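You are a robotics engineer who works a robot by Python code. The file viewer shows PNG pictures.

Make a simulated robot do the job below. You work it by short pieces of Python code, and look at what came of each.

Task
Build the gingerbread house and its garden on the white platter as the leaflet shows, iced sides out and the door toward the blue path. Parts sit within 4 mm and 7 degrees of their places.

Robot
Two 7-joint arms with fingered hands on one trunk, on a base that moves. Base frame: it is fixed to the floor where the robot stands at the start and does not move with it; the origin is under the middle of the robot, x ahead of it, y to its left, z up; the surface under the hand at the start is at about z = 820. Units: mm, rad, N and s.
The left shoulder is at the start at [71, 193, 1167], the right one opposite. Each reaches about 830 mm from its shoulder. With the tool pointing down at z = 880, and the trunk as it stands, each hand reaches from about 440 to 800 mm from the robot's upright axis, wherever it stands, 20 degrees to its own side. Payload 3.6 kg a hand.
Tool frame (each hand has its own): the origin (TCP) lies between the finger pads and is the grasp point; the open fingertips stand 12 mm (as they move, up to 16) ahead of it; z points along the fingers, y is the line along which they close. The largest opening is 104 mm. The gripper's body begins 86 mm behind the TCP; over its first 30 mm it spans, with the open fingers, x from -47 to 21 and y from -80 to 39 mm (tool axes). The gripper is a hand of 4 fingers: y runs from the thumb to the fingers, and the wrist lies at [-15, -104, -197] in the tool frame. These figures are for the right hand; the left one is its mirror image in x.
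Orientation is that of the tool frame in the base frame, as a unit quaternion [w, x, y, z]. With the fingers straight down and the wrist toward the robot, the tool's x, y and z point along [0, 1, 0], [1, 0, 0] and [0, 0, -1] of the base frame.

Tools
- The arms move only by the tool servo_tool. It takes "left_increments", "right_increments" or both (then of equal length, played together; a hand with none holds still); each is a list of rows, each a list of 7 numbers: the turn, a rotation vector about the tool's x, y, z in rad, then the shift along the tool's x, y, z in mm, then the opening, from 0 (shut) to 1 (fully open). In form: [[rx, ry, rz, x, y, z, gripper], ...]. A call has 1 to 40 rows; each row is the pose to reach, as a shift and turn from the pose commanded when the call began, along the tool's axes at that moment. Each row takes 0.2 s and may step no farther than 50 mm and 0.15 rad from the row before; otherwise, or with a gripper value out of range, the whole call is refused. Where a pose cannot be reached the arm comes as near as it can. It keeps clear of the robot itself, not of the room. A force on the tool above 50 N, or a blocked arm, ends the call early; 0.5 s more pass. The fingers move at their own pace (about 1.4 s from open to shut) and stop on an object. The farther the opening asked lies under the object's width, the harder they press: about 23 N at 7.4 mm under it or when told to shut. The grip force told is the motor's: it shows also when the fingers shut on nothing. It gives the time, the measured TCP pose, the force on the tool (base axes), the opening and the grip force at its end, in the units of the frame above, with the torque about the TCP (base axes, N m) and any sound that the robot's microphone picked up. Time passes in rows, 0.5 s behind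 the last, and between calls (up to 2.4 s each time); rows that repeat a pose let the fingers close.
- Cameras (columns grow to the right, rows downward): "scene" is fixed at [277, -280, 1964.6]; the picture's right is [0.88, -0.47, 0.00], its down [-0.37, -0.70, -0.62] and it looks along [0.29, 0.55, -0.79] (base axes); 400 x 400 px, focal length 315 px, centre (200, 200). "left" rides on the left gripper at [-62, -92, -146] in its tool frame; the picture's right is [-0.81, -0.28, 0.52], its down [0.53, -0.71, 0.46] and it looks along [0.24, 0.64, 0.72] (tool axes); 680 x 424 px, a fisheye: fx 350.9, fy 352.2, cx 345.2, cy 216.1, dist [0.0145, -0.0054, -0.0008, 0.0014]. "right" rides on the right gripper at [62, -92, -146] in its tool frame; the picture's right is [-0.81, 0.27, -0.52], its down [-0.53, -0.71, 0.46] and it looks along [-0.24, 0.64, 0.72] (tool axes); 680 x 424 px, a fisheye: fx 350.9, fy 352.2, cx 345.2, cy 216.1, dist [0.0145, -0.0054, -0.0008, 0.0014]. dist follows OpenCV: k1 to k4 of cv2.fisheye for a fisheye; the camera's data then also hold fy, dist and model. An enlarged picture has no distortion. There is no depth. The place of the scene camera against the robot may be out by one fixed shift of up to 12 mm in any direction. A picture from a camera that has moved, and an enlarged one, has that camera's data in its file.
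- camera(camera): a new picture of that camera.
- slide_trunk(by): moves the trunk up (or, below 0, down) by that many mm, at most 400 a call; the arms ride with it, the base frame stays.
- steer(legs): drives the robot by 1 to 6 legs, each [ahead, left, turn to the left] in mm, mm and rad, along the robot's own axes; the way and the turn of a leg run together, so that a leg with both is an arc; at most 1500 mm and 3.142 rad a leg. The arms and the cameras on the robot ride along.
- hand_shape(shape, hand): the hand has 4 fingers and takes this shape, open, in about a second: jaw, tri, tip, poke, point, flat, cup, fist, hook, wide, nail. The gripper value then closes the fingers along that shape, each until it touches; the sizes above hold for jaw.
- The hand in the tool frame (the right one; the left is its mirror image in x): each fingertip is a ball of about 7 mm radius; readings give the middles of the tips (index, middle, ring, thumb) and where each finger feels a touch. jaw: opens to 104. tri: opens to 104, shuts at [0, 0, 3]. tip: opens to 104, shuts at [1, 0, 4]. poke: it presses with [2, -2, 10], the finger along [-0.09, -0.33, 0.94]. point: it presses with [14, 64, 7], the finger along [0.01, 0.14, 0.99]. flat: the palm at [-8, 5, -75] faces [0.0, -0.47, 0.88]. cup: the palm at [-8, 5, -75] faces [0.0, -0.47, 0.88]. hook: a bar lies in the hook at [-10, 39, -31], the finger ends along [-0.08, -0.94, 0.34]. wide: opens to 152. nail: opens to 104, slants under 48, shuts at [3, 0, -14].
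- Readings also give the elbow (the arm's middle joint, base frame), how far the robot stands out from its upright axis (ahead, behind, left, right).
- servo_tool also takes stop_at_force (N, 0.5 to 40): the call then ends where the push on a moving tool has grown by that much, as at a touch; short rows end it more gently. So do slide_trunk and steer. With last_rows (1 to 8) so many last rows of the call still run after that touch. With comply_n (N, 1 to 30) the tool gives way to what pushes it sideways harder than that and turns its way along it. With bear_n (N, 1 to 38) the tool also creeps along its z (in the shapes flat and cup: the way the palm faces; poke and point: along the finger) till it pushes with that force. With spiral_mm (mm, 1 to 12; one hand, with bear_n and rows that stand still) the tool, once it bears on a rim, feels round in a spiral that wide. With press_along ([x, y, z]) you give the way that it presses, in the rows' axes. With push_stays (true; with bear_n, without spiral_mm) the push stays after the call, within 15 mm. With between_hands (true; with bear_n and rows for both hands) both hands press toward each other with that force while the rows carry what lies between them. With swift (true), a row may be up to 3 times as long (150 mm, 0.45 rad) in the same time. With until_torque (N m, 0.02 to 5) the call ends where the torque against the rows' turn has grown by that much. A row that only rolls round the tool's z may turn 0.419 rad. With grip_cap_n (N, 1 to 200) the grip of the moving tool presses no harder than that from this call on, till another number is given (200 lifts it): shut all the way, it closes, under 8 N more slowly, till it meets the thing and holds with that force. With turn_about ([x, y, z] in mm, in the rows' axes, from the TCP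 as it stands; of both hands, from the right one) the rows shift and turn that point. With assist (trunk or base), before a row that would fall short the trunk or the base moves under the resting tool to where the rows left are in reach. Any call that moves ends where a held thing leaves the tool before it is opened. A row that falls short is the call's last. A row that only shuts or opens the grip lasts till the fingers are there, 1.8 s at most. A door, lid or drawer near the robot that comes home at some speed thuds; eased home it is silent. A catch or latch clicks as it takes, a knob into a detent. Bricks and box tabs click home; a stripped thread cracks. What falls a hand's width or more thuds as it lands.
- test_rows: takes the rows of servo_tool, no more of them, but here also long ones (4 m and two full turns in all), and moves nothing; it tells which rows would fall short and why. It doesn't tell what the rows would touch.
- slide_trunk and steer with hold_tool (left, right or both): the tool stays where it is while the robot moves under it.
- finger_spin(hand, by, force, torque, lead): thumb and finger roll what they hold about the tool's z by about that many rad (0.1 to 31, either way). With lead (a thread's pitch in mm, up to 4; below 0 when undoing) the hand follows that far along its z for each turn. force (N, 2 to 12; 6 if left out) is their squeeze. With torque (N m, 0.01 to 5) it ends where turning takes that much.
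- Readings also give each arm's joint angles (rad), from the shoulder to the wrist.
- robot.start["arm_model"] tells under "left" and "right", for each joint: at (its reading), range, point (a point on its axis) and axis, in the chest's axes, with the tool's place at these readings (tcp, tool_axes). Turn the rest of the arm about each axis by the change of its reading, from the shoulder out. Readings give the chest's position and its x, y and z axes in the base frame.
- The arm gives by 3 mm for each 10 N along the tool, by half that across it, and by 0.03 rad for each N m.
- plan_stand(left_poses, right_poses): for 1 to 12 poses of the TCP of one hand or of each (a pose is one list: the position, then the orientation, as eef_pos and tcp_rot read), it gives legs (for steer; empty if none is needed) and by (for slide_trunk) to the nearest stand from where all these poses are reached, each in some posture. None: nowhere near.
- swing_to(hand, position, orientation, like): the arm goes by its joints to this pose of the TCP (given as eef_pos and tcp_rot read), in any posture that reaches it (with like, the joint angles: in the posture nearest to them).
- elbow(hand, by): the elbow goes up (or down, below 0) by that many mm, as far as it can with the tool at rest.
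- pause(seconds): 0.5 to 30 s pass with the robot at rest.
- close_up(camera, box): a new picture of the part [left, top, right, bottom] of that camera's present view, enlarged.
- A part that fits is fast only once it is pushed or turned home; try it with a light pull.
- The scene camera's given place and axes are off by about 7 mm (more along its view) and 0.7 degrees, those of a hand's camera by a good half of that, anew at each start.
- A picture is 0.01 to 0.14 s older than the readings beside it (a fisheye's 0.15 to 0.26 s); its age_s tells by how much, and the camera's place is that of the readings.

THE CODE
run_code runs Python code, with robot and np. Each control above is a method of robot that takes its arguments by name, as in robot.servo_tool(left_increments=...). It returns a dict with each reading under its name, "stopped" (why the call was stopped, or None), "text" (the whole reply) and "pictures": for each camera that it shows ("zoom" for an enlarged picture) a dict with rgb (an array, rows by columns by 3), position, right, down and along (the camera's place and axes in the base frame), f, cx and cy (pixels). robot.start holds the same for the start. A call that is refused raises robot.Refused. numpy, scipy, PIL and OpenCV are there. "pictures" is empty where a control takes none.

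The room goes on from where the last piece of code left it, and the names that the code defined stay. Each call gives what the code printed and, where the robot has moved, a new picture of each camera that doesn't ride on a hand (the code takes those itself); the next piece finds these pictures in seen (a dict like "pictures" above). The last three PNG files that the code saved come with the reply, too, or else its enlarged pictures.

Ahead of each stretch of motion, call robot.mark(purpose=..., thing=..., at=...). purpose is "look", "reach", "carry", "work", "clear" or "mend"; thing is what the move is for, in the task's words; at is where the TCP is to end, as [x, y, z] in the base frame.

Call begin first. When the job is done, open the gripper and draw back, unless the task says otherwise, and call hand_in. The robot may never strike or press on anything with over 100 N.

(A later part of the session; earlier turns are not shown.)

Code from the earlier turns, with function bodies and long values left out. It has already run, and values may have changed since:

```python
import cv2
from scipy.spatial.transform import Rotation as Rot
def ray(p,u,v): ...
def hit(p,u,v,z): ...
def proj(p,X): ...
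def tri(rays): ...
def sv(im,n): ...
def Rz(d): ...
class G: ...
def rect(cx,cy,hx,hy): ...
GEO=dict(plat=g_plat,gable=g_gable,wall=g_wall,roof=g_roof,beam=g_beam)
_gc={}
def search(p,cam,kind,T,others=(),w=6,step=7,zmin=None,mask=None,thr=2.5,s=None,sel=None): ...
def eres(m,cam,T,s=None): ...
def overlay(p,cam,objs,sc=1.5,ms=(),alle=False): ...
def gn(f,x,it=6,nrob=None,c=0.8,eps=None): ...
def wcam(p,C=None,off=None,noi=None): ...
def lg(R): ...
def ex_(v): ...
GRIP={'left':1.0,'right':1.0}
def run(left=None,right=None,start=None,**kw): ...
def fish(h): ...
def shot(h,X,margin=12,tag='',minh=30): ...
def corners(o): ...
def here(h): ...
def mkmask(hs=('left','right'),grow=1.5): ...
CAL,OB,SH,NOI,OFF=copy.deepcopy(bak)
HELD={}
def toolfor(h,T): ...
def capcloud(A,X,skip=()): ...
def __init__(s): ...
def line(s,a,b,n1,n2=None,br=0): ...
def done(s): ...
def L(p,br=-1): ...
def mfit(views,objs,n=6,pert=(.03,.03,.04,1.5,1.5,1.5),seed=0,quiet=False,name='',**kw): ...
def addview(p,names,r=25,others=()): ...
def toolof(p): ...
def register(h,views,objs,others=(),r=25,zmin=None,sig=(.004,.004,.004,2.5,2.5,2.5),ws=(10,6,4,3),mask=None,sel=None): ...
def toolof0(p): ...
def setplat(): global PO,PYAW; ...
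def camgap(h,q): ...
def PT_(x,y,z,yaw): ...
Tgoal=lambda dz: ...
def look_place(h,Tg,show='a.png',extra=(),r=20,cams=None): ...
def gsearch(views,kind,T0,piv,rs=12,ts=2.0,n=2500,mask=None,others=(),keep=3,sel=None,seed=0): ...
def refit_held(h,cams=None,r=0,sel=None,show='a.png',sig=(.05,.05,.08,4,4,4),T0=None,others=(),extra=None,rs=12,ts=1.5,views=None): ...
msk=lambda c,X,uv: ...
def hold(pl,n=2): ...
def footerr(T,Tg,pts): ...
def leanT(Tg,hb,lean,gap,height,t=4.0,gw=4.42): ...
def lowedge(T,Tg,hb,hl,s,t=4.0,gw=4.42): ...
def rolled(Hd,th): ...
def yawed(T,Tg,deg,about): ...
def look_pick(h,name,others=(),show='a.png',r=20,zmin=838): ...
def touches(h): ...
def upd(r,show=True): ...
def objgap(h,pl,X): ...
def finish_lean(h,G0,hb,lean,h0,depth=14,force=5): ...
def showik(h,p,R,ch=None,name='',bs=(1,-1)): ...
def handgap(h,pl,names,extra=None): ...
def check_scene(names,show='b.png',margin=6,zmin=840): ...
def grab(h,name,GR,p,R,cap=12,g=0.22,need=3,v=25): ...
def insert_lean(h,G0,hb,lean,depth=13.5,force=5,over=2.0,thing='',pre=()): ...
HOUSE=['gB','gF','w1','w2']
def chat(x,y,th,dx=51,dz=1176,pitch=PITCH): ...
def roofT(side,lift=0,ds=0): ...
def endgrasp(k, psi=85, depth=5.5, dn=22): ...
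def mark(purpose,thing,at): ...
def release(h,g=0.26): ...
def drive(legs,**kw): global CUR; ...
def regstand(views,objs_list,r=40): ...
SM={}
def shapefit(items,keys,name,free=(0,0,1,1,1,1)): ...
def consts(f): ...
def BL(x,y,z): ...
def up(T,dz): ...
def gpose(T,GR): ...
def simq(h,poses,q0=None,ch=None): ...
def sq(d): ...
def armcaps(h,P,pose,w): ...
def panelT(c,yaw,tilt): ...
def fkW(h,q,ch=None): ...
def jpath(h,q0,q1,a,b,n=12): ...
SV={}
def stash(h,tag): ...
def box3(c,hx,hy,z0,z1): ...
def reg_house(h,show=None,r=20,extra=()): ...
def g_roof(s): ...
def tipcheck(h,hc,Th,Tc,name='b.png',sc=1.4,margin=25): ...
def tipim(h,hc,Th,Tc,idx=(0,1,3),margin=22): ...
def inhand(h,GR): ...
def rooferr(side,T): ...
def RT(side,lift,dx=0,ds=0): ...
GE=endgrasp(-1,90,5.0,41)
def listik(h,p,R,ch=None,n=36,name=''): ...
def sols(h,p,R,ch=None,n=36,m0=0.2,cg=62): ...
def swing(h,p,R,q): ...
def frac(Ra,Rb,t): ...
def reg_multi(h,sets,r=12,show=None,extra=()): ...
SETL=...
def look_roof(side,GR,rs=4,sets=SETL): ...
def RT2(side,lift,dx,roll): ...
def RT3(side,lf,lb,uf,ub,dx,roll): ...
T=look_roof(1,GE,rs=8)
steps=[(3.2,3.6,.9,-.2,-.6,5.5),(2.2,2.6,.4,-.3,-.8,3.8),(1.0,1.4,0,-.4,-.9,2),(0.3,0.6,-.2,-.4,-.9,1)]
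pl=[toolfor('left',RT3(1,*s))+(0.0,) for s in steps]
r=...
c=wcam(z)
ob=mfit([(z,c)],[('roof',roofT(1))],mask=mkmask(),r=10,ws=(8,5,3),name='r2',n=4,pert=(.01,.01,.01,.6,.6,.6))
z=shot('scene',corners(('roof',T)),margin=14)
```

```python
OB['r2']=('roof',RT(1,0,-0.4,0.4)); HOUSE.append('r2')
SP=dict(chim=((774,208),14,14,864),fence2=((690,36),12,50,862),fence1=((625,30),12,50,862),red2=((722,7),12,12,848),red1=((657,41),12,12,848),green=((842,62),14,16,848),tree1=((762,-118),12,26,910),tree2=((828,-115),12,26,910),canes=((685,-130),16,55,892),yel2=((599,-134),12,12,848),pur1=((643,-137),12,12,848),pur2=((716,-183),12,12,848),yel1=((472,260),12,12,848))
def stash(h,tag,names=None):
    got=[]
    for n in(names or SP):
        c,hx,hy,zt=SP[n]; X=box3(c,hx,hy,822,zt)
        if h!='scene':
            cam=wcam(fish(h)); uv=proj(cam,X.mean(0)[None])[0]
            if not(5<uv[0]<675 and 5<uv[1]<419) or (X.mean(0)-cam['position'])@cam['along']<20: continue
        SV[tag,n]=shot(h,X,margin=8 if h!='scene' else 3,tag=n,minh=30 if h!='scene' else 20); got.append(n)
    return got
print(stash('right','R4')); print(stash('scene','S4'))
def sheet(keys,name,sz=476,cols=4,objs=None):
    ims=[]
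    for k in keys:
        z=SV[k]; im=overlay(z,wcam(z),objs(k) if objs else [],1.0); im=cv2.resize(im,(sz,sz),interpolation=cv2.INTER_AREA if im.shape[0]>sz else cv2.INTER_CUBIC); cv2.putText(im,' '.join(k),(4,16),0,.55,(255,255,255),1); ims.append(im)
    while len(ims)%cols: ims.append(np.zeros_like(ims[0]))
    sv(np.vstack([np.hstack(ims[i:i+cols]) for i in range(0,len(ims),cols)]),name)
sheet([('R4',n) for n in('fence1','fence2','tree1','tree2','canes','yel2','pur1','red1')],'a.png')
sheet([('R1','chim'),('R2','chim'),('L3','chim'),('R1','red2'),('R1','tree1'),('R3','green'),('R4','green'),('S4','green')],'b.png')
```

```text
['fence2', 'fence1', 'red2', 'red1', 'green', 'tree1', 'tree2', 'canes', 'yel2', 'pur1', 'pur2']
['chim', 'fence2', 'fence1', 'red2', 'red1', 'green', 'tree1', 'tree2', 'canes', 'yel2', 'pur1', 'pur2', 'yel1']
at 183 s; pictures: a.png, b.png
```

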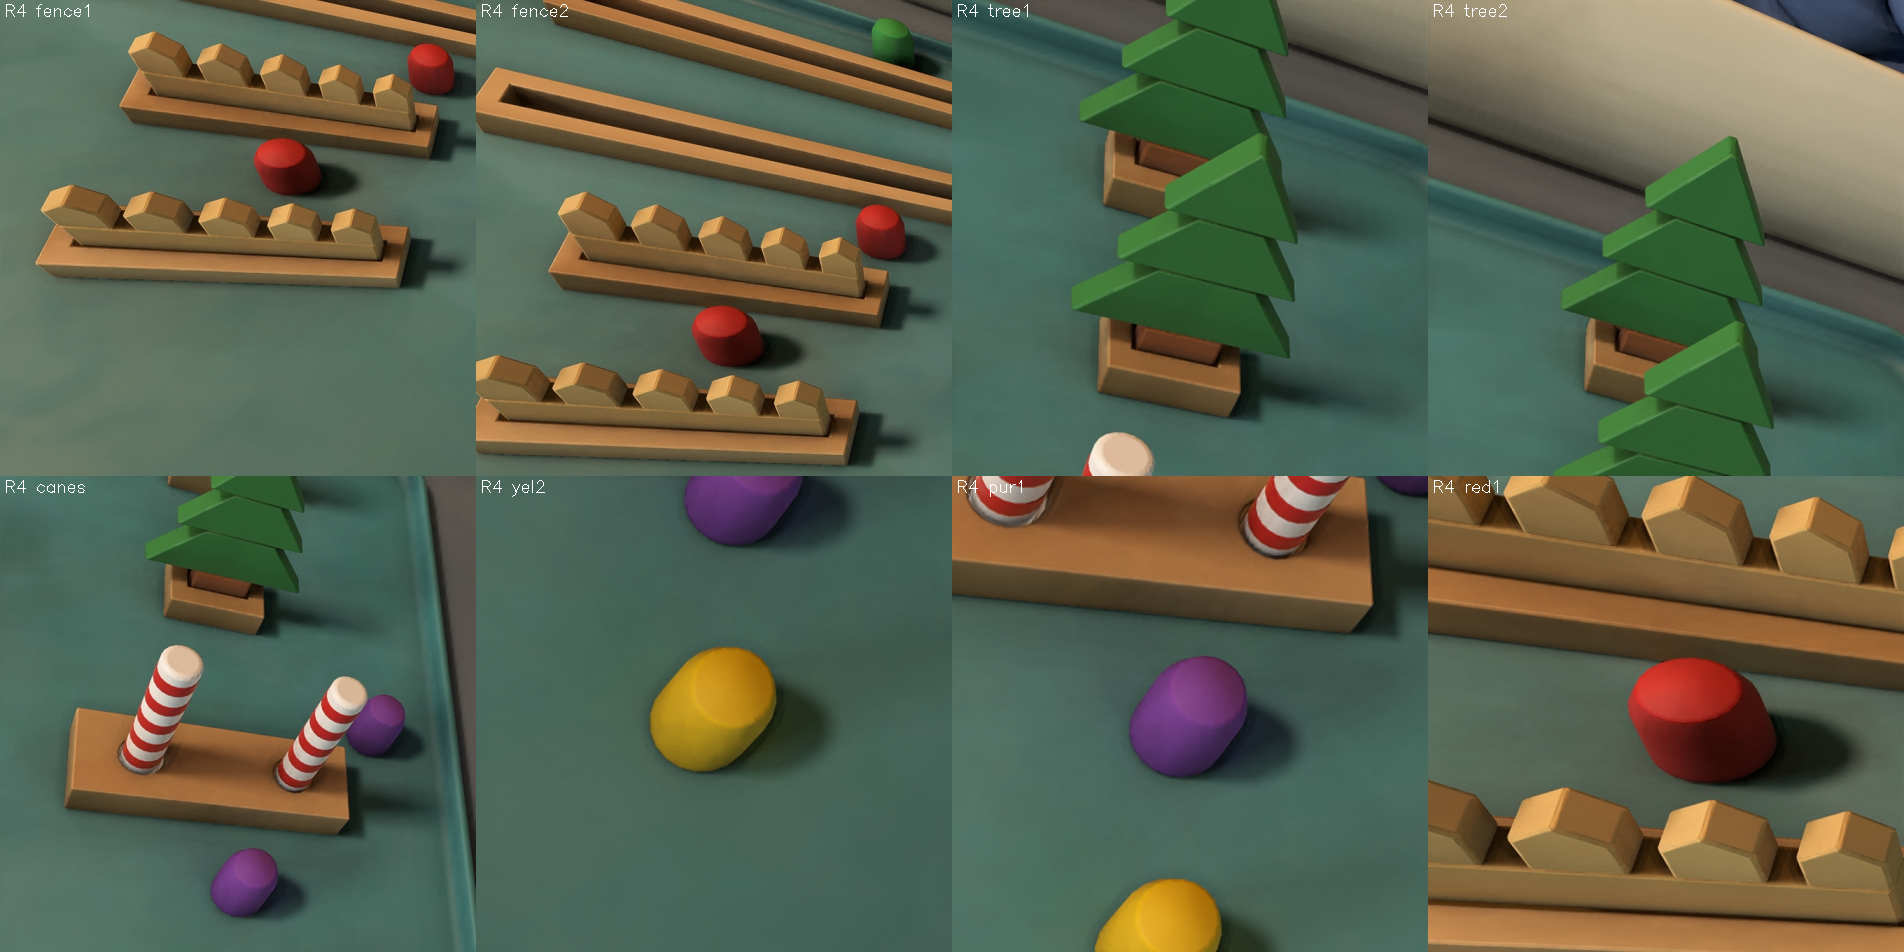

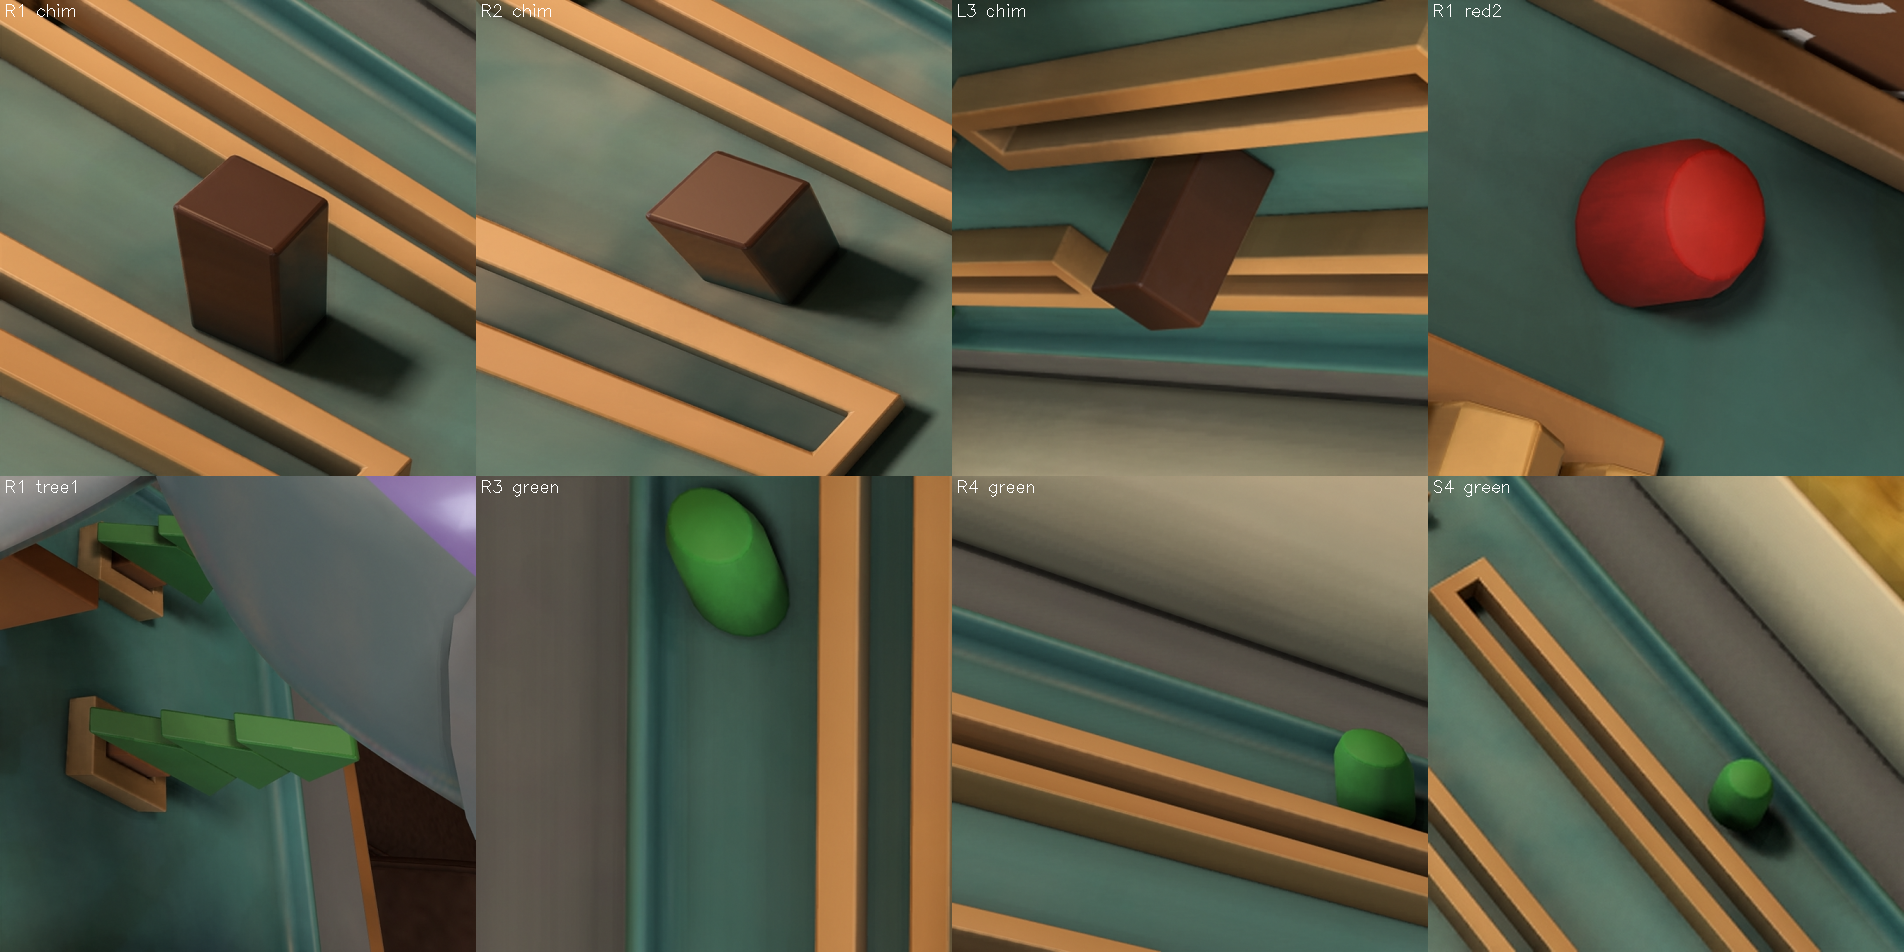

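```python
def px(k,u,v,sz=476): z=SV[k]; s=z['rgb'].shape[0]/sz; c=wcam(z); return c,u*s,v*s
def hz(k,u,v,zz): c,a,b=px(k,u,v); return hit(c,a,b,zz)
print('tree1 holder bottom',hz(('R4','tree1'),1098-952,391,822.8),hz(('R4','tree1'),1230-952,416,822.8))
print('fence1 holder bottom',hz(('R4','fence1'),55,277,822.8),hz(('R4','fence1'),398,287,822.8))
print('fence2 holder bottom',hz(('R4','fence2'),567-476,289,822.8),hz(('R4','fence2'),880-476,326,822.8))
print('cane holder bottom',hz(('R4','canes'),66,806-476,822.8),hz(('R4','canes'),336,834-476,822.8))
print('green',hz(('R3','green'),710-476,525-476,845),hz(('R4','green'),1368-952,748-476,845),hz(('S4','green'),1748-1428,777-476,845))
for k,u,v in((('R4','yel2'),732-476,688-476),(('R4','pur1'),1207-952,692-476),(('R4','red1'),1686-1428,690-476),(('R1','red2'),1714-1428,214),(('R4','canes'),384,712-476)): print(k,hz(k,u,v,845))
def flat(k,O,yaw,yr,zr,s=8):
    z=SV[k]; c=wcam(z); Y,Z=np.meshgrid(np.arange(yr[1],yr[0],-1/s),np.arange(zr[1],zr[0],-1/s)); X=np.array(O)+Y[...,None]*Rz(yaw)[:,1]+Z[...,None]*np.array([0,0,1.])
    uv=(proj(c,X.reshape(-1,3))-.5).astype(np.float32).reshape(Y.shape+(2,)); im=cv2.remap(np.ascontiguousarray(z['rgb']).astype(np.uint8),uv[...,0],uv[...,1],cv2.INTER_CUBIC)
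    for y in range(int(yr[0]),int(yr[1]),10): u=int((yr[1]-y)*s); cv2.line(im,(u,0),(u,12),(255,255,255)); cv2.putText(im,str(y),(u-10,26),0,.4,(255,255,255),1)
    for y in range(int(zr[0]),int(zr[1]),10): u=int((zr[1]-y)*s); cv2.line(im,(0,u),(12,u),(255,255,255)); cv2.putText(im,str(y),(14,u+4),0,.4,(255,255,255),1)
    return im
```

```text
tree1 holder bottom [ 750.93 -104.22  822.8 ] [ 753.49 -138.38  822.8 ]
fence1 holder bottom [607.79  87.83 822.8 ] [613.94  -4.96 822.8 ]
fence2 holder bottom [673.58  91.11 822.8 ] [680.06  -1.48 822.8 ]
cane holder bottom [666.43 -81.51 822.8 ] [ 671.52 -171.02  822.8 ]
green [847.04  28.41 845.  ] [845.71  30.37 845.  ] [846.63  28.19 845.  ]
('R4', 'yel2') [ 599.7  -133.12  845.  ]
('R4', 'pur1') [ 642.63 -136.24  845.  ]
('R4', 'red1') [658.04  41.04 845.  ]
('R1', 'red2') [723.47   7.07 845.  ]
('R4', 'canes') [ 714.09 -181.36  845.  ]
at 183 s; pictures: none, as the robot has not moved
```

```python
a=flat(('R4','fence2'),[687.3-4,45.3,822.8],3.8,(-50,50),(0,50),s=9); b=flat(('R4','tree1'),[762.7-4,-120.8,822.8],3.8,(-50,50),(0,100),s=9)
sv(np.vstack([a,b]),'a.png')
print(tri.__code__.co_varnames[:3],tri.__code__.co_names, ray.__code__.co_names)
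c,u,v=px(('R4','canes'),181,661-476); c2,u2,v2=px(('R4','canes'),346,692-476)
for zz in(880,885,890,895): print(zz,hit(c,u,v,zz),hit(c2,u2,v2,zz))
for zz in(832,835,838): print('base',zz,hz(('R4','canes'),142,757-476,zz),hz(('R4','canes'),296,775-476,zz))
```

```text
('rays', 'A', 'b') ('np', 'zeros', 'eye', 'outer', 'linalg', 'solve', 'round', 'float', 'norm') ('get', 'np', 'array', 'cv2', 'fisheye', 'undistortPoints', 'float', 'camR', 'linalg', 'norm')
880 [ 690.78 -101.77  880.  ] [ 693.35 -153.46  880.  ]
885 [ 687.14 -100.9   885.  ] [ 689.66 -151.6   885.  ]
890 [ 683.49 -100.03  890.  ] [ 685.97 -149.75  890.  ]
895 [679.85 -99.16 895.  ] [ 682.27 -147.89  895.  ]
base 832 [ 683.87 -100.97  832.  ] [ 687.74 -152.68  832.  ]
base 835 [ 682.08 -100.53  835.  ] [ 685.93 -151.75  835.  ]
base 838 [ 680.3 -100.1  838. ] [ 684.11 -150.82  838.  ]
at 183 s; pictures: a.png
```

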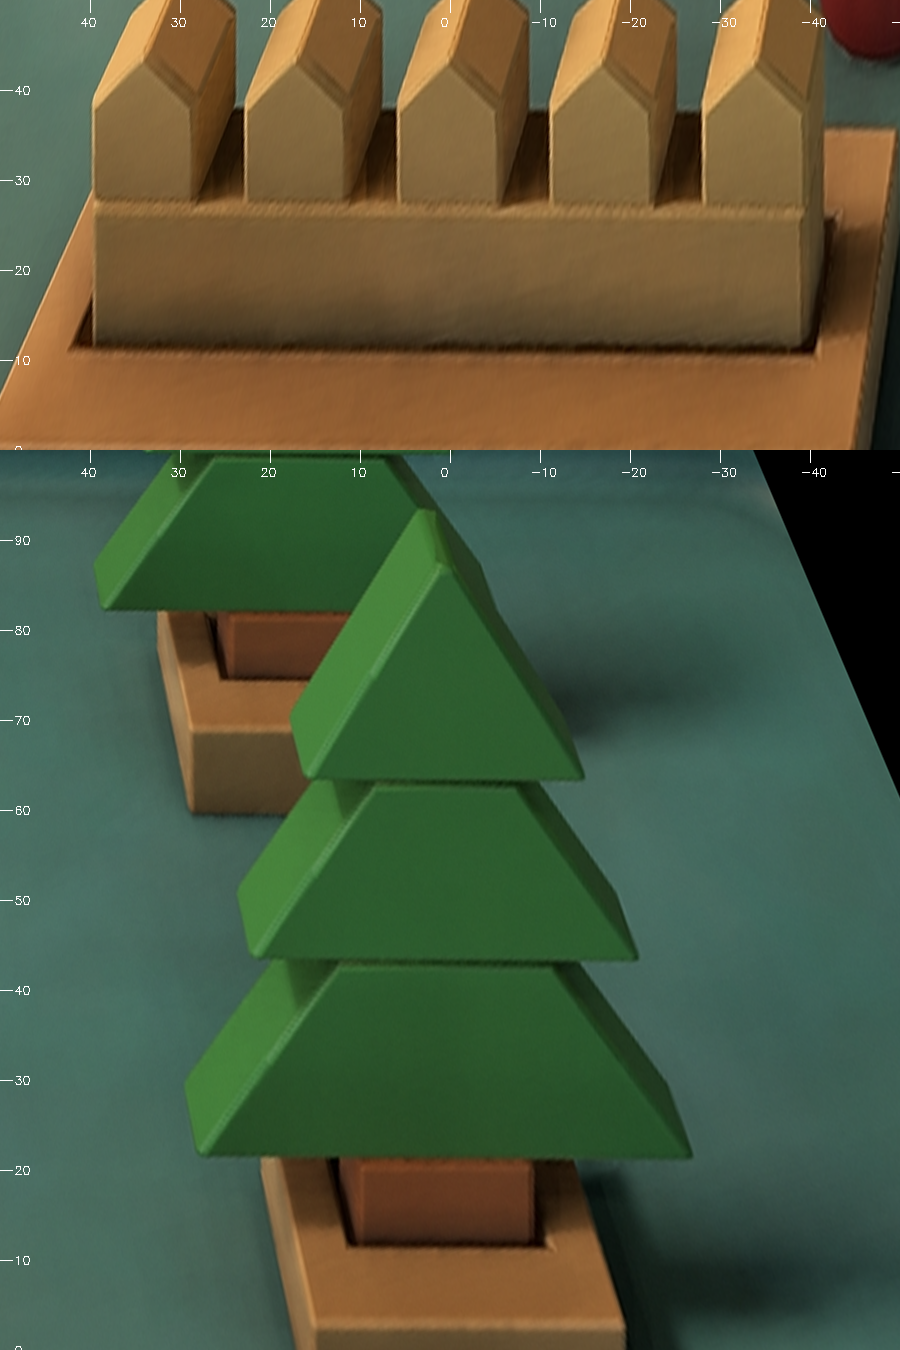

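```python
SH.update(f_hl=39.5,f_hb=27.,f_w=5.5,f_p=17.,f_hs=38.3,f_ha=43.5,f_t=4.,t_w0=9.8,t_z0=21.5,t_z1=43.3,t_z2=63.3,t_z3=87.,t_w1=27.5,t_u1=12.,t_w2=21.5,t_u2=8.,t_w3=15.5,t_u3=1.,t_t=4.,c_a=8.7,c_h=38.)
def g_fence(s):
    g=G(); t=s['f_t']; g.prism([[-s['f_hl'],0],[s['f_hl'],0],[s['f_hl'],s['f_hb']],[-s['f_hl'],s['f_hb']]],-t,t,0)
    for k in range(-2,3):
        c=k*s['f_p']; w=s['f_w']; g.prism([[c-w,s['f_hb']],[c+w,s['f_hb']],[c+w,s['f_hs']],[c,s['f_ha']],[c-w,s['f_hs']]],-t,t,0,skip=(0,))
    return g.done()
def g_tree(s):
    g=G(); t=s['t_t']; g.prism([[-s['t_w0'],0],[s['t_w0'],0],[s['t_w0'],s['t_z0']],[-s['t_w0'],s['t_z0']]],-t,t,0,skip=(2,),skipv=(2,3))
    for k in(1,2,3):
        w,u,a,b=s['t_w%d'%k],s['t_u%d'%k],s['t_z%d'%(k-1)],s['t_z%d'%k]; g.prism([[-w,a],[w,a],[u,b],[-u,b]],-t,t,0,skip=(2,) if k<3 else(),skipv=(2,3) if k<3 else())
    return g.done()
def g_chim(s):
    g=G(); g.prism(rect(0,0,s['c_a'],s['c_a']),0,s['c_h'],2); return g.done()
GEO.update(fence=g_fence,tree=g_tree,chim=g_chim); _gc.clear()
FL=822.8
def U(x,y,yaw): return (Rz(yaw),np.array([x,y,FL]))
OB.update(fence1=('fence',U(621.3,41.8,3.8)),fence2=('fence',U(687.3,45.3,3.8)),tree1=('tree',U(762.7,-120.3,3.8)),tree2=('tree',U(828,-116.3,3.8)),chim=('chim',U(774,208,12)))
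def jfit(items,keys,sv_=None,ws=(12,8,5,3,3),zmin=833.5,freetilt=False):
    """items: [(view key, object name)]"""
    names=sorted({n for k,n in items}); tags=sorted({k[0] for k,n in items}); x=np.zeros(len(keys)+3*len(names)+3*len(tags)); s0=dict(SH); nk=len(keys); nn=len(names)
    sg=np.r_[[2.]*nk,[8,8,.2]*nn,np.concatenate([[(sv_ or {}).get(t,1.5)]*3 for t in tags])]
    def un(x):
        s=dict(s0); s.update({k:s0[k]+x[i] for i,k in enumerate(keys)})
        T={n:(ex_([0,0,x[nk+3*i+2]])@OB[n][1][0],OB[n][1][1]+[x[nk+3*i],x[nk+3*i+1],0]) for i,n in enumerate(names)}
        return s,T,{t:x[nk+3*nn+3*i:nk+3*nn+3*i+3] for i,t in enumerate(tags)}
    def cm(k,o): c=dict(wcam(SV[k])); c['position']=np.array(c['position'])+o[k[0]]+VO.get(k[0],0); return c
    for w in ws:
        s,T,o=un(x); MS=[]
        for k,n in items:
            z=SV[k]; sc=z['f']/np.linalg.norm(T[n][1]-z['position'])
            m=search(z,cm(k,o),OB[n][0],T[n],others=[(OB[j][0],T.get(j,OB[j][1])) for j in('tree1','tree2') if j!=n],w=max(3,int(w*min(2,sc/3))),zmin=zmin if n!='chim' else 825,s=s,mask=z.get('mask'),step=9)
            if m is not None and len(m['ei']): MS.append((m,k,n,max(1,sc/3)))
        N=sum(len(m[0]['ei']) for m in MS)
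        def f(x):
            s,T,o=un(x); return np.concatenate([eres(m,cm(k,o),T[n],s)/q for m,k,n,q in MS]+[2*x/sg])
        x,H=gn(f,x,it=3,nrob=N,c=max(.7,w/5))
    s,T,o=un(x); SH.update({k:float(s[k]) for k in keys}); print({k:round(s[k],2) for k in keys}); print('med',np.median(np.abs(f(x)[:N])),N,{t:o[t].round(2).tolist() for t in tags})
    for n in names: OB[n]=(OB[n][0],T[n]); print(n,T[n][1],Rot.from_matrix(T[n][0]).as_euler('xyz',degrees=True)[2].round(1))
    return o
VO={}
print(list(SV.keys()))
for c in('left','right'):
    for n in('fence','tree','cane','chim'): SV['M'+c[0],n]=SM[c,n]
o=jfit([(('R1','chim'),'chim'),(('R2','chim'),'chim'),(('L3','chim'),'chim'),(('S4','chim'),'chim'),(('Ml','chim'),'chim')],['c_a','c_h'],dict(R1=.5,R2=.5,S4=1))
o=jfit([(('R4','fence1'),'fence1'),(('R4','fence2'),'fence2'),(('S4','fence1'),'fence1'),(('S4','fence2'),'fence2'),(('R1','fence2'),'fence2'),(('R3','fence2'),'fence2'),(('R3','fence1'),'fence1'),(('Ml','fence'),'fence1'),(('Ml','fence'),'fence2'),(('R4','tree1'),'tree1'),(('R4','tree2'),'tree2'),(('S4','tree1'),'tree1'),(('S4','tree2'),'tree2'),(('Ml','tree'),'tree1'),(('Ml','tree'),'tree2')],[k for k in SH if k[:2] in('f_','t_')],dict(R1=.5,R3=.7,S4=1))
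sheet([('R4','fence1'),('R1','fence2'),('R4','tree1'),('Ml','tree'),('R1','chim'),('R2','chim'),('Ml','fence'),('S4','tree1')],'a.png',objs=lambda k:[OB[n] for n in('fence1','fence2','tree1','tree2','chim')])
```

```text
[('R1', 'chim'), ('R1', 'fence2'), ('R1', 'red2'), ('R1', 'tree1'), ('R1', 'tree2'), ('R2', 'chim'), ('R2', 'tree2'), ('R3', 'chim'), ('R3', 'fence2'), ('R3', 'fence1'), ('R3', 'red2'), ('R3', 'red1'), ('R3', 'green'), ('L3', 'green'), ('L3', 'chim'), ('R4', 'fence2'), ('R4', 'fence1'), ('R4', 'red2'), ('R4', 'red1'), ('R4', 'green'), ('R4', 'tree1'), ('R4', 'tree2'), ('R4', 'canes'), ('R4', 'yel2'), ('R4', 'pur1'), ('R4', 'pur2'), ('S4', 'chim'), ('S4', 'fence2'), ('S4', 'fence1'), ('S4', 'red2'), ('S4', 'red1'), ('S4', 'green'), ('S4', 'tree1'), ('S4', 'tree2'), ('S4', 'canes'), ('S4', 'yel2'), ('S4', 'pur1'), ('S4', 'pur2'), ('S4', 'yel1')]
{'c_a': np.float64(8.68), 'c_h': np.float64(39.07)}
med 0.32306957740431563 386 {'L3': [0.06, 0.57, -0.42], 'Ml': [0.44, -0.02, -0.48], 'R1': [0.0, -0.24, 0.07], 'R2': [-0.08, 0.26, -0.02], 'S4': [0.11, -0.36, -0.1]}
chim [772.25 209.28 822.8 ] 11.1
{'f_hl': np.float64(39.44), 'f_hb': np.float64(27.28), 'f_w': np.float64(5.91), 'f_p': np.float64(16.99), 'f_hs': np.float64(37.59), 'f_ha': np.float64(42.93), 'f_t': np.float64(3.89), 't_w0': np.float64(9.68), 't_z0': np.float64(20.7), 't_z1': np.float64(42.82), 't_z2': np.float64(62.82), 't_z3': np.float64(86.12), 't_w1': np.float64(27.59), 't_u1': np.float64(10.87), 't_w2': np.float64(21.55), 't_u2': np.float64(6.8), 't_w3': np.float64(15.48), 't_u3': np.float64(0.49), 't_t': np.float64(3.92)}
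med 0.4133579819544954 2645 {'Ml': [0.44, 0.34, 0.4], 'R1': [-0.12, -0.1, 0.12], 'R3': [-0.13, 0.05, 0.09], 'R4': [0.47, -1.02, -0.27], 'S4': [0.31, 0.63, 0.19]}
fence1 [622.54  40.91 822.8 ] 3.4
fence2 [687.45  44.86 822.8 ] 3.5
tree1 [ 763.3  -121.22  822.8 ] 3.7
tree2 [ 828.36 -117.34  822.8 ] 3.7
at 183 s; pictures: a.png
```

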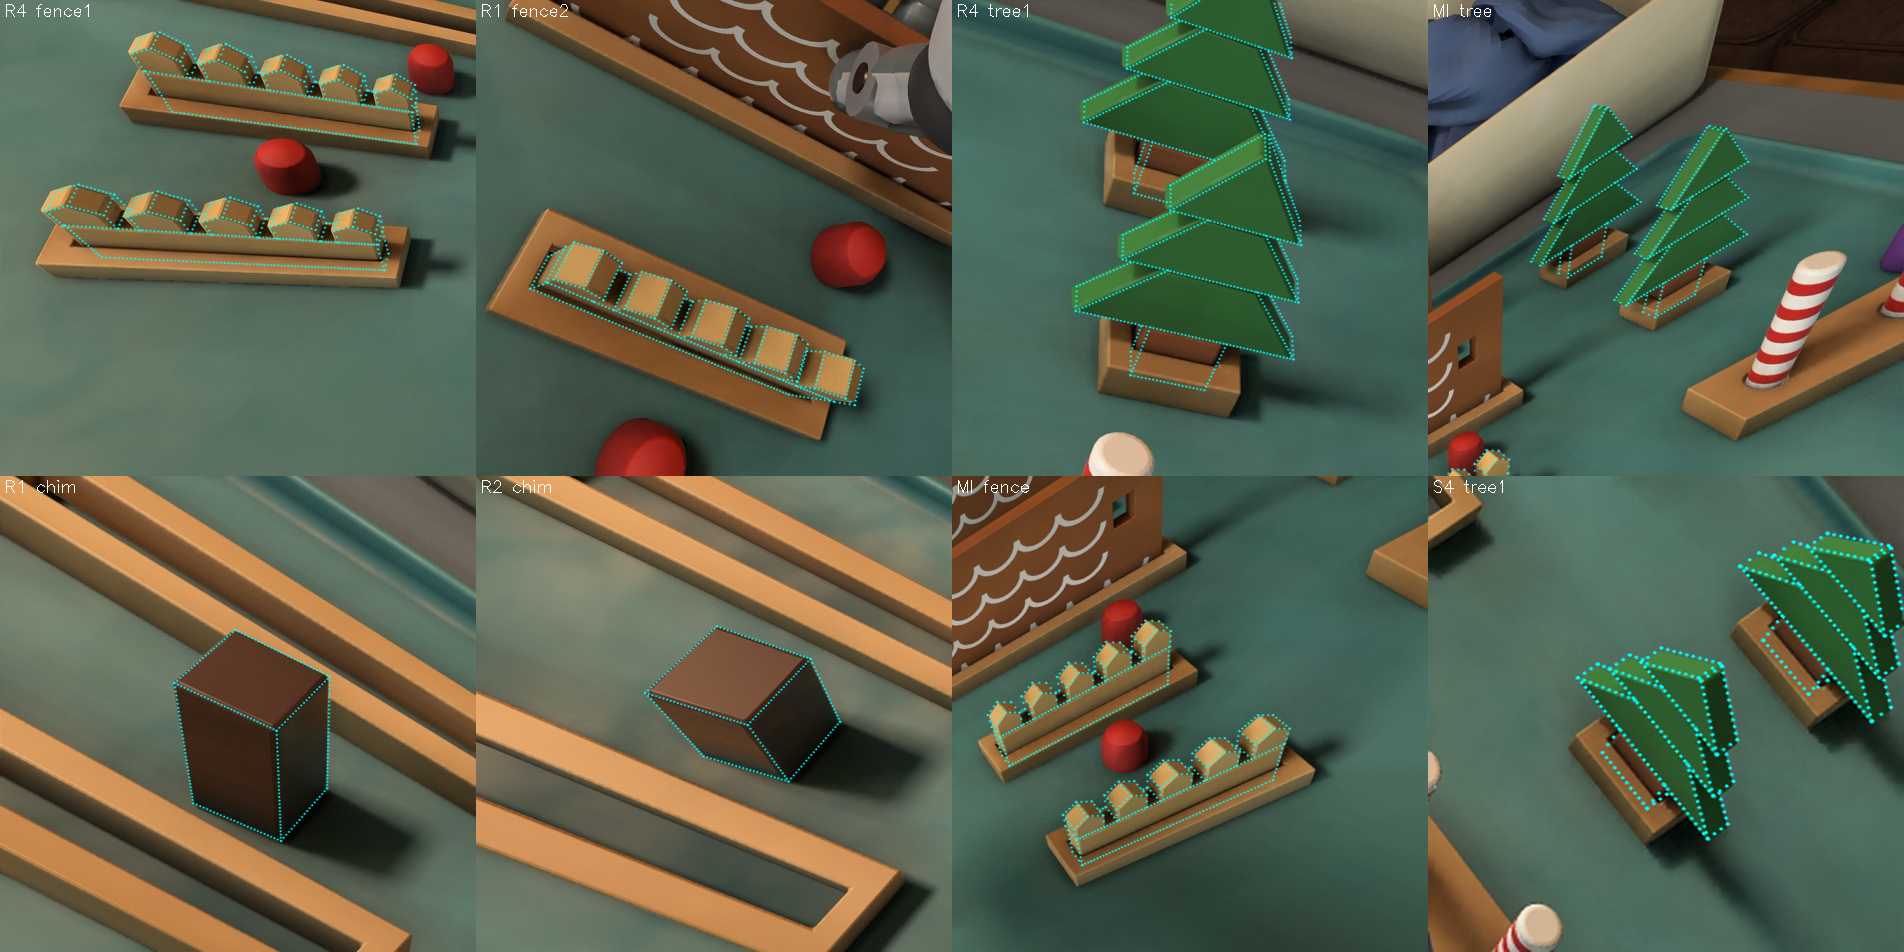

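```python
src=open('lib1.py').read()
i=src.index('def search('); j=src.index('def eres(')
s_=src[i:j].replace("if d.max()<0.08: continue","if (not(d.min()<0<=d.max())) if (hasattr(g,'S') and g.S[i]) else d.max()<0.08: continue")
exec(s_)
i=src.index('def overlay('); s_=src[i:].replace("if not alle and ((g.N[i]@R.T)@(o-e.mean(0))).max()<0: continue","d=(g.N[i]@R.T)@(o-e.mean(0))\n            if not alle and (d.max()<0 or (hasattr(g,'S') and g.S[i] and d.min()>0)): continue")
exec(s_)
src2=open('lib2.py').read(); i=src2.index('def model_pts('); j=src2.index('def coarse(')
s_=src2[i:j].replace("if ((g.N[i]@R.T)@(o-e.mean(0))).max()<0 or","d_=(g.N[i]@R.T)@(o-e.mean(0))\n            if d_.max()<0 or (hasattr(g,'S') and g.S[i] and d_.min()>0) or")
exec(s_)
def g_rev(prof,hard,n=24):
    g=G(); S=[]; th=2*np.pi*np.arange(n+1)/n; k_=1/np.cos(np.pi/n)**.67
    P=lambda j,a:[prof[j][0]*k_*np.cos(a),prof[j][0]*k_*np.sin(a),prof[j][1]]
    def N(j,a):
        if j<0: return [0,0,-1]
        if j>=len(prof)-1: return [0,0,1]
        dr,dz=np.subtract(prof[j+1],prof[j]); return [dz*np.cos(a),dz*np.sin(a),-dr]
    for i in range(n):
        a,b=th[i],th[i+1]; m=(a+b)/2
        for j in range(len(prof)):
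            g.line(P(j,a),P(j,b),N(j-1,m),N(j,m)); S.append(j not in hard)
            if j<len(prof)-1:
                g.line(P(j,a),P(j+1,a),N(j,m-2*np.pi/n),N(j,m)); S.append(True); g.F.append([P(j,a),P(j,b),P(j+1,b),P(j+1,a)])
    g.F.append([P(0,a) for a in th[:-1]]); g.F.append([P(len(prof)-1,a) for a in th[:-1]]); g.S=np.array(S); return g.done()
SH.update(u_r0=8.8,u_r1=8.4,u_z1=15.,u_r2=6.,u_h=22.,n_r=5.8,n_h=68.,n_c=1.0)
GEO['gum']=lambda s:g_rev([(s['u_r0'],0),(s['u_r1'],s['u_z1']),(s['u_r2'],s['u_h'])],hard=(0,2))
GEO['cane']=lambda s:g_rev([(s['n_r'],0),(s['n_r'],s['n_h']-s['n_c']),(s['n_r']-s['n_c'],s['n_h'])],hard=(0,),n=16)
_gc.clear()
for n,c in dict(green=(846.5,28.5),yel2=(600.2,-134),pur1=(643,-137.2),red1=(658.3,40.3),red2=(723.5,7),pur2=(714.5,-182.4),yel1=(472,260)).items(): OB[n]=('gum',U(*c,0)); SP[n]=(c,12,12,848)
OB['cane1']=('cane',U(682.5,-101.3,0)); OB['cane2']=('cane',U(686,-151.7,0))
VO['R4']=np.array([.47,-1.02,-.27]); VO['S4']=np.array([.3,.6,.2]); VO['Ml']=np.array([.44,.34,.4])
stash('scene','S4',['green']); stash('right','R4',['green'])
def jfit_(items,keys,sv_,zmin): 
    return jfit(items,keys,sv_,zmin=zmin,ws=(10,7,5,3,3))
o=jfit_([((t,n),n) for t,n in(('R1','red2'),('R4','red1'),('R4','red2'),('R4','yel2'),('R4','pur1'),('R3','red1'),('R3','red2'),('R3','green'),('R4','green'),('S4','green'),('S4','yel2'),('S4','pur1'),('S4','pur2'),('S4','yel1'),('S4','red1'),('S4','red2'),('R4','pur2'))],['u_r0','u_r1','u_z1','u_r2','u_h'],dict(R1=.4,R3=.5,R4=.4,S4=.6),800)
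o=jfit_([(('R4','canes'),'cane1'),(('R4','canes'),'cane2'),(('S4','canes'),'cane1'),(('S4','canes'),'cane2'),(('Ml','cane'),'cane1'),(('Ml','cane'),'cane2')],['n_r','n_h'],dict(R4=.4,S4=.6,Ml=.5),836)
SMALL=['green','yel1','yel2','pur1','pur2','red1','red2','cane1','cane2','chim','fence1','fence2','tree1','tree2']
sheet([('R1','red2'),('R4','yel2'),('R4','red1'),('R3','green'),('R4','canes'),('Ml','cane'),('S4','yel1'),('S4','canes')],'a.png',objs=lambda k:[OB[n] for n in SMALL[:9]])
```

```text
{'u_r0': np.float64(8.89), 'u_r1': np.float64(8.8), 'u_z1': np.float64(15.13), 'u_r2': np.float64(6.98), 'u_h': np.float64(20.36)}
med 0.1625279811792712 852 {'R1': [0.02, 0.15, -0.03], 'R3': [0.45, 0.58, -0.1], 'R4': [-0.23, -0.29, -0.53], 'S4': [-0.23, -0.48, -0.16]}
green [847.94  28.12 822.8 ] -0.1
pur1 [ 643.71 -138.09  822.8 ] 0.2
pur2 [ 716.37 -184.74  822.8 ] -0.4
red1 [658.96  39.63 822.8 ] 2.9
red2 [724.24   6.04 822.8 ] 1.7
yel1 [475.54 261.89 822.8 ] -0.5
yel2 [ 600.52 -135.    822.8 ] 0.1
{'n_r': np.float64(5.96), 'n_h': np.float64(69.92)}
med 0.2936554926947701 170 {'Ml': [-0.07, 0.03, -0.05], 'R4': [-0.03, 0.04, -0.07], 'S4': [0.18, -0.13, 0.06]}
cane1 [ 681.83 -101.03  822.8 ] 3.6
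cane2 [ 684.95 -151.21  822.8 ] -0.6
at 183 s; pictures: a.png
```

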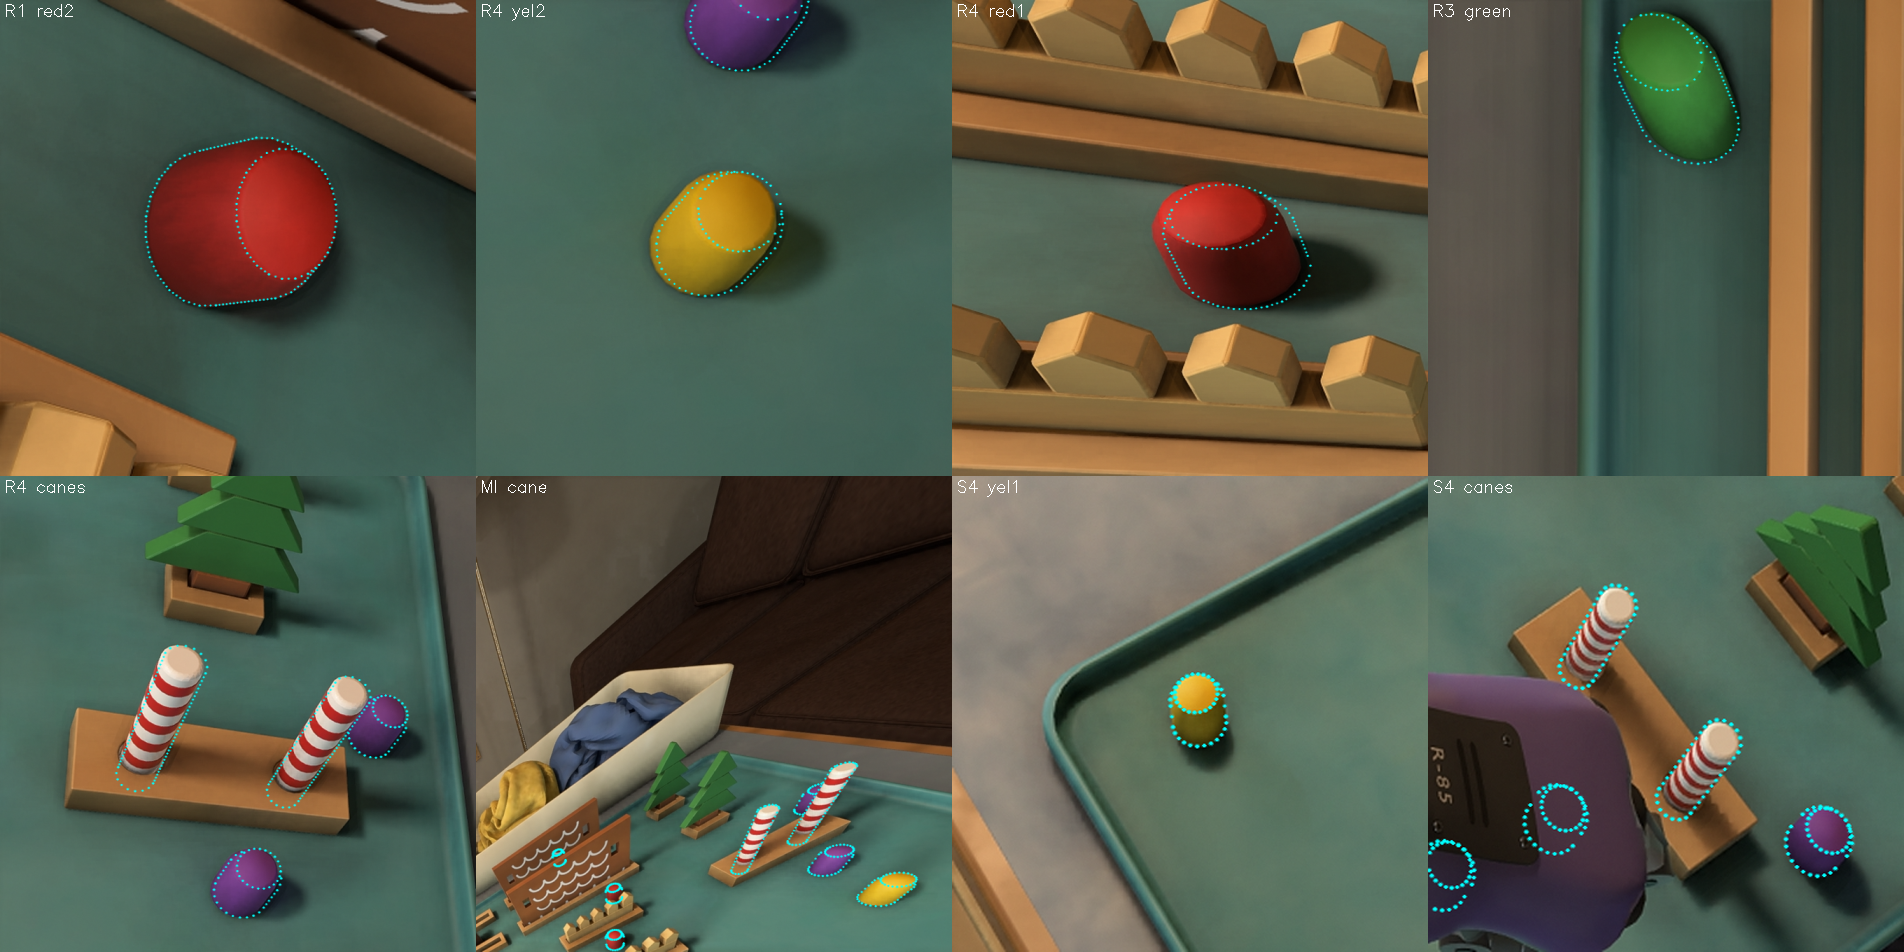

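```python
SH.update(u_r0=8.95,u_r1=8.9,n_r=5.95)
z=SV['R4','canes']
c=wcam(fish('right')); 
for nm,(u,v) in dict(a=(322,545-424),b=(333,486-424),c=(150,440-424),d=(298,530-424),e=(332,840-424),f=(10,470-424)).items(): print(nm,[hit(c,u,v,zz).round().tolist() for zz in(820,833,910)])
s=shot('scene',box3((680,50),260,340,820,915),margin=4); SV['S4','tray']=s
cs=wcam(s)
def topview(z,zz,xr,yr,s=1.6):
    c=wcam(z); Y,X=np.meshgrid(np.arange(yr[1],yr[0],-1/s),np.arange(xr[1],xr[0],-1/s)); P=np.stack([X,Y,np.full_like(X,zz)],-1)
    uv=(proj(c,P.reshape(-1,3))-.5).astype(np.float32).reshape(X.shape+(2,)); im=cv2.remap(np.ascontiguousarray(z['rgb']).astype(np.uint8),uv[...,0],uv[...,1],cv2.INTER_CUBIC)
    for y in range(int(yr[0]),int(yr[1]),50): u=int((yr[1]-y)*s); cv2.line(im,(u,0),(u,im.shape[0]),(255,255,0)); cv2.putText(im,str(y),(u+2,14),0,.45,(255,255,255),1)
    for x in range(int(xr[0]),int(xr[1]),50): u=int((xr[1]-x)*s); cv2.line(im,(0,u),(im.shape[1],u),(255,255,0)); cv2.putText(im,str(x),(2,u-2),0,.45,(255,255,255),1)
    return im
sv(topview(s,833,(400,950),(-300,400),2),'a.png')
sv(topview(s,910,(800,1000),(-300,450),2),'b.png')
```

```text
a [[871.0, -259.0, 820.0], [856.0, -251.0, 833.0], [768.0, -202.0, 910.0]]
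b [[1043.0, -294.0, 820.0], [1021.0, -285.0, 833.0], [892.0, -228.0, 910.0]]
c [[1001.0, 38.0, 820.0], [981.0, 34.0, 833.0], [861.0, 12.0, 910.0]]
d [[887.0, -219.0, 820.0], [871.0, -213.0, 833.0], [779.0, -174.0, 910.0]]
e [[477.0, -236.0, 820.0], [478.0, -228.0, 833.0], [483.0, -185.0, 910.0]]
f [[867.0, 213.0, 820.0], [852.0, 202.0, 833.0], [765.0, 138.0, 910.0]]
at 183 s; pictures: a.png, b.png
```

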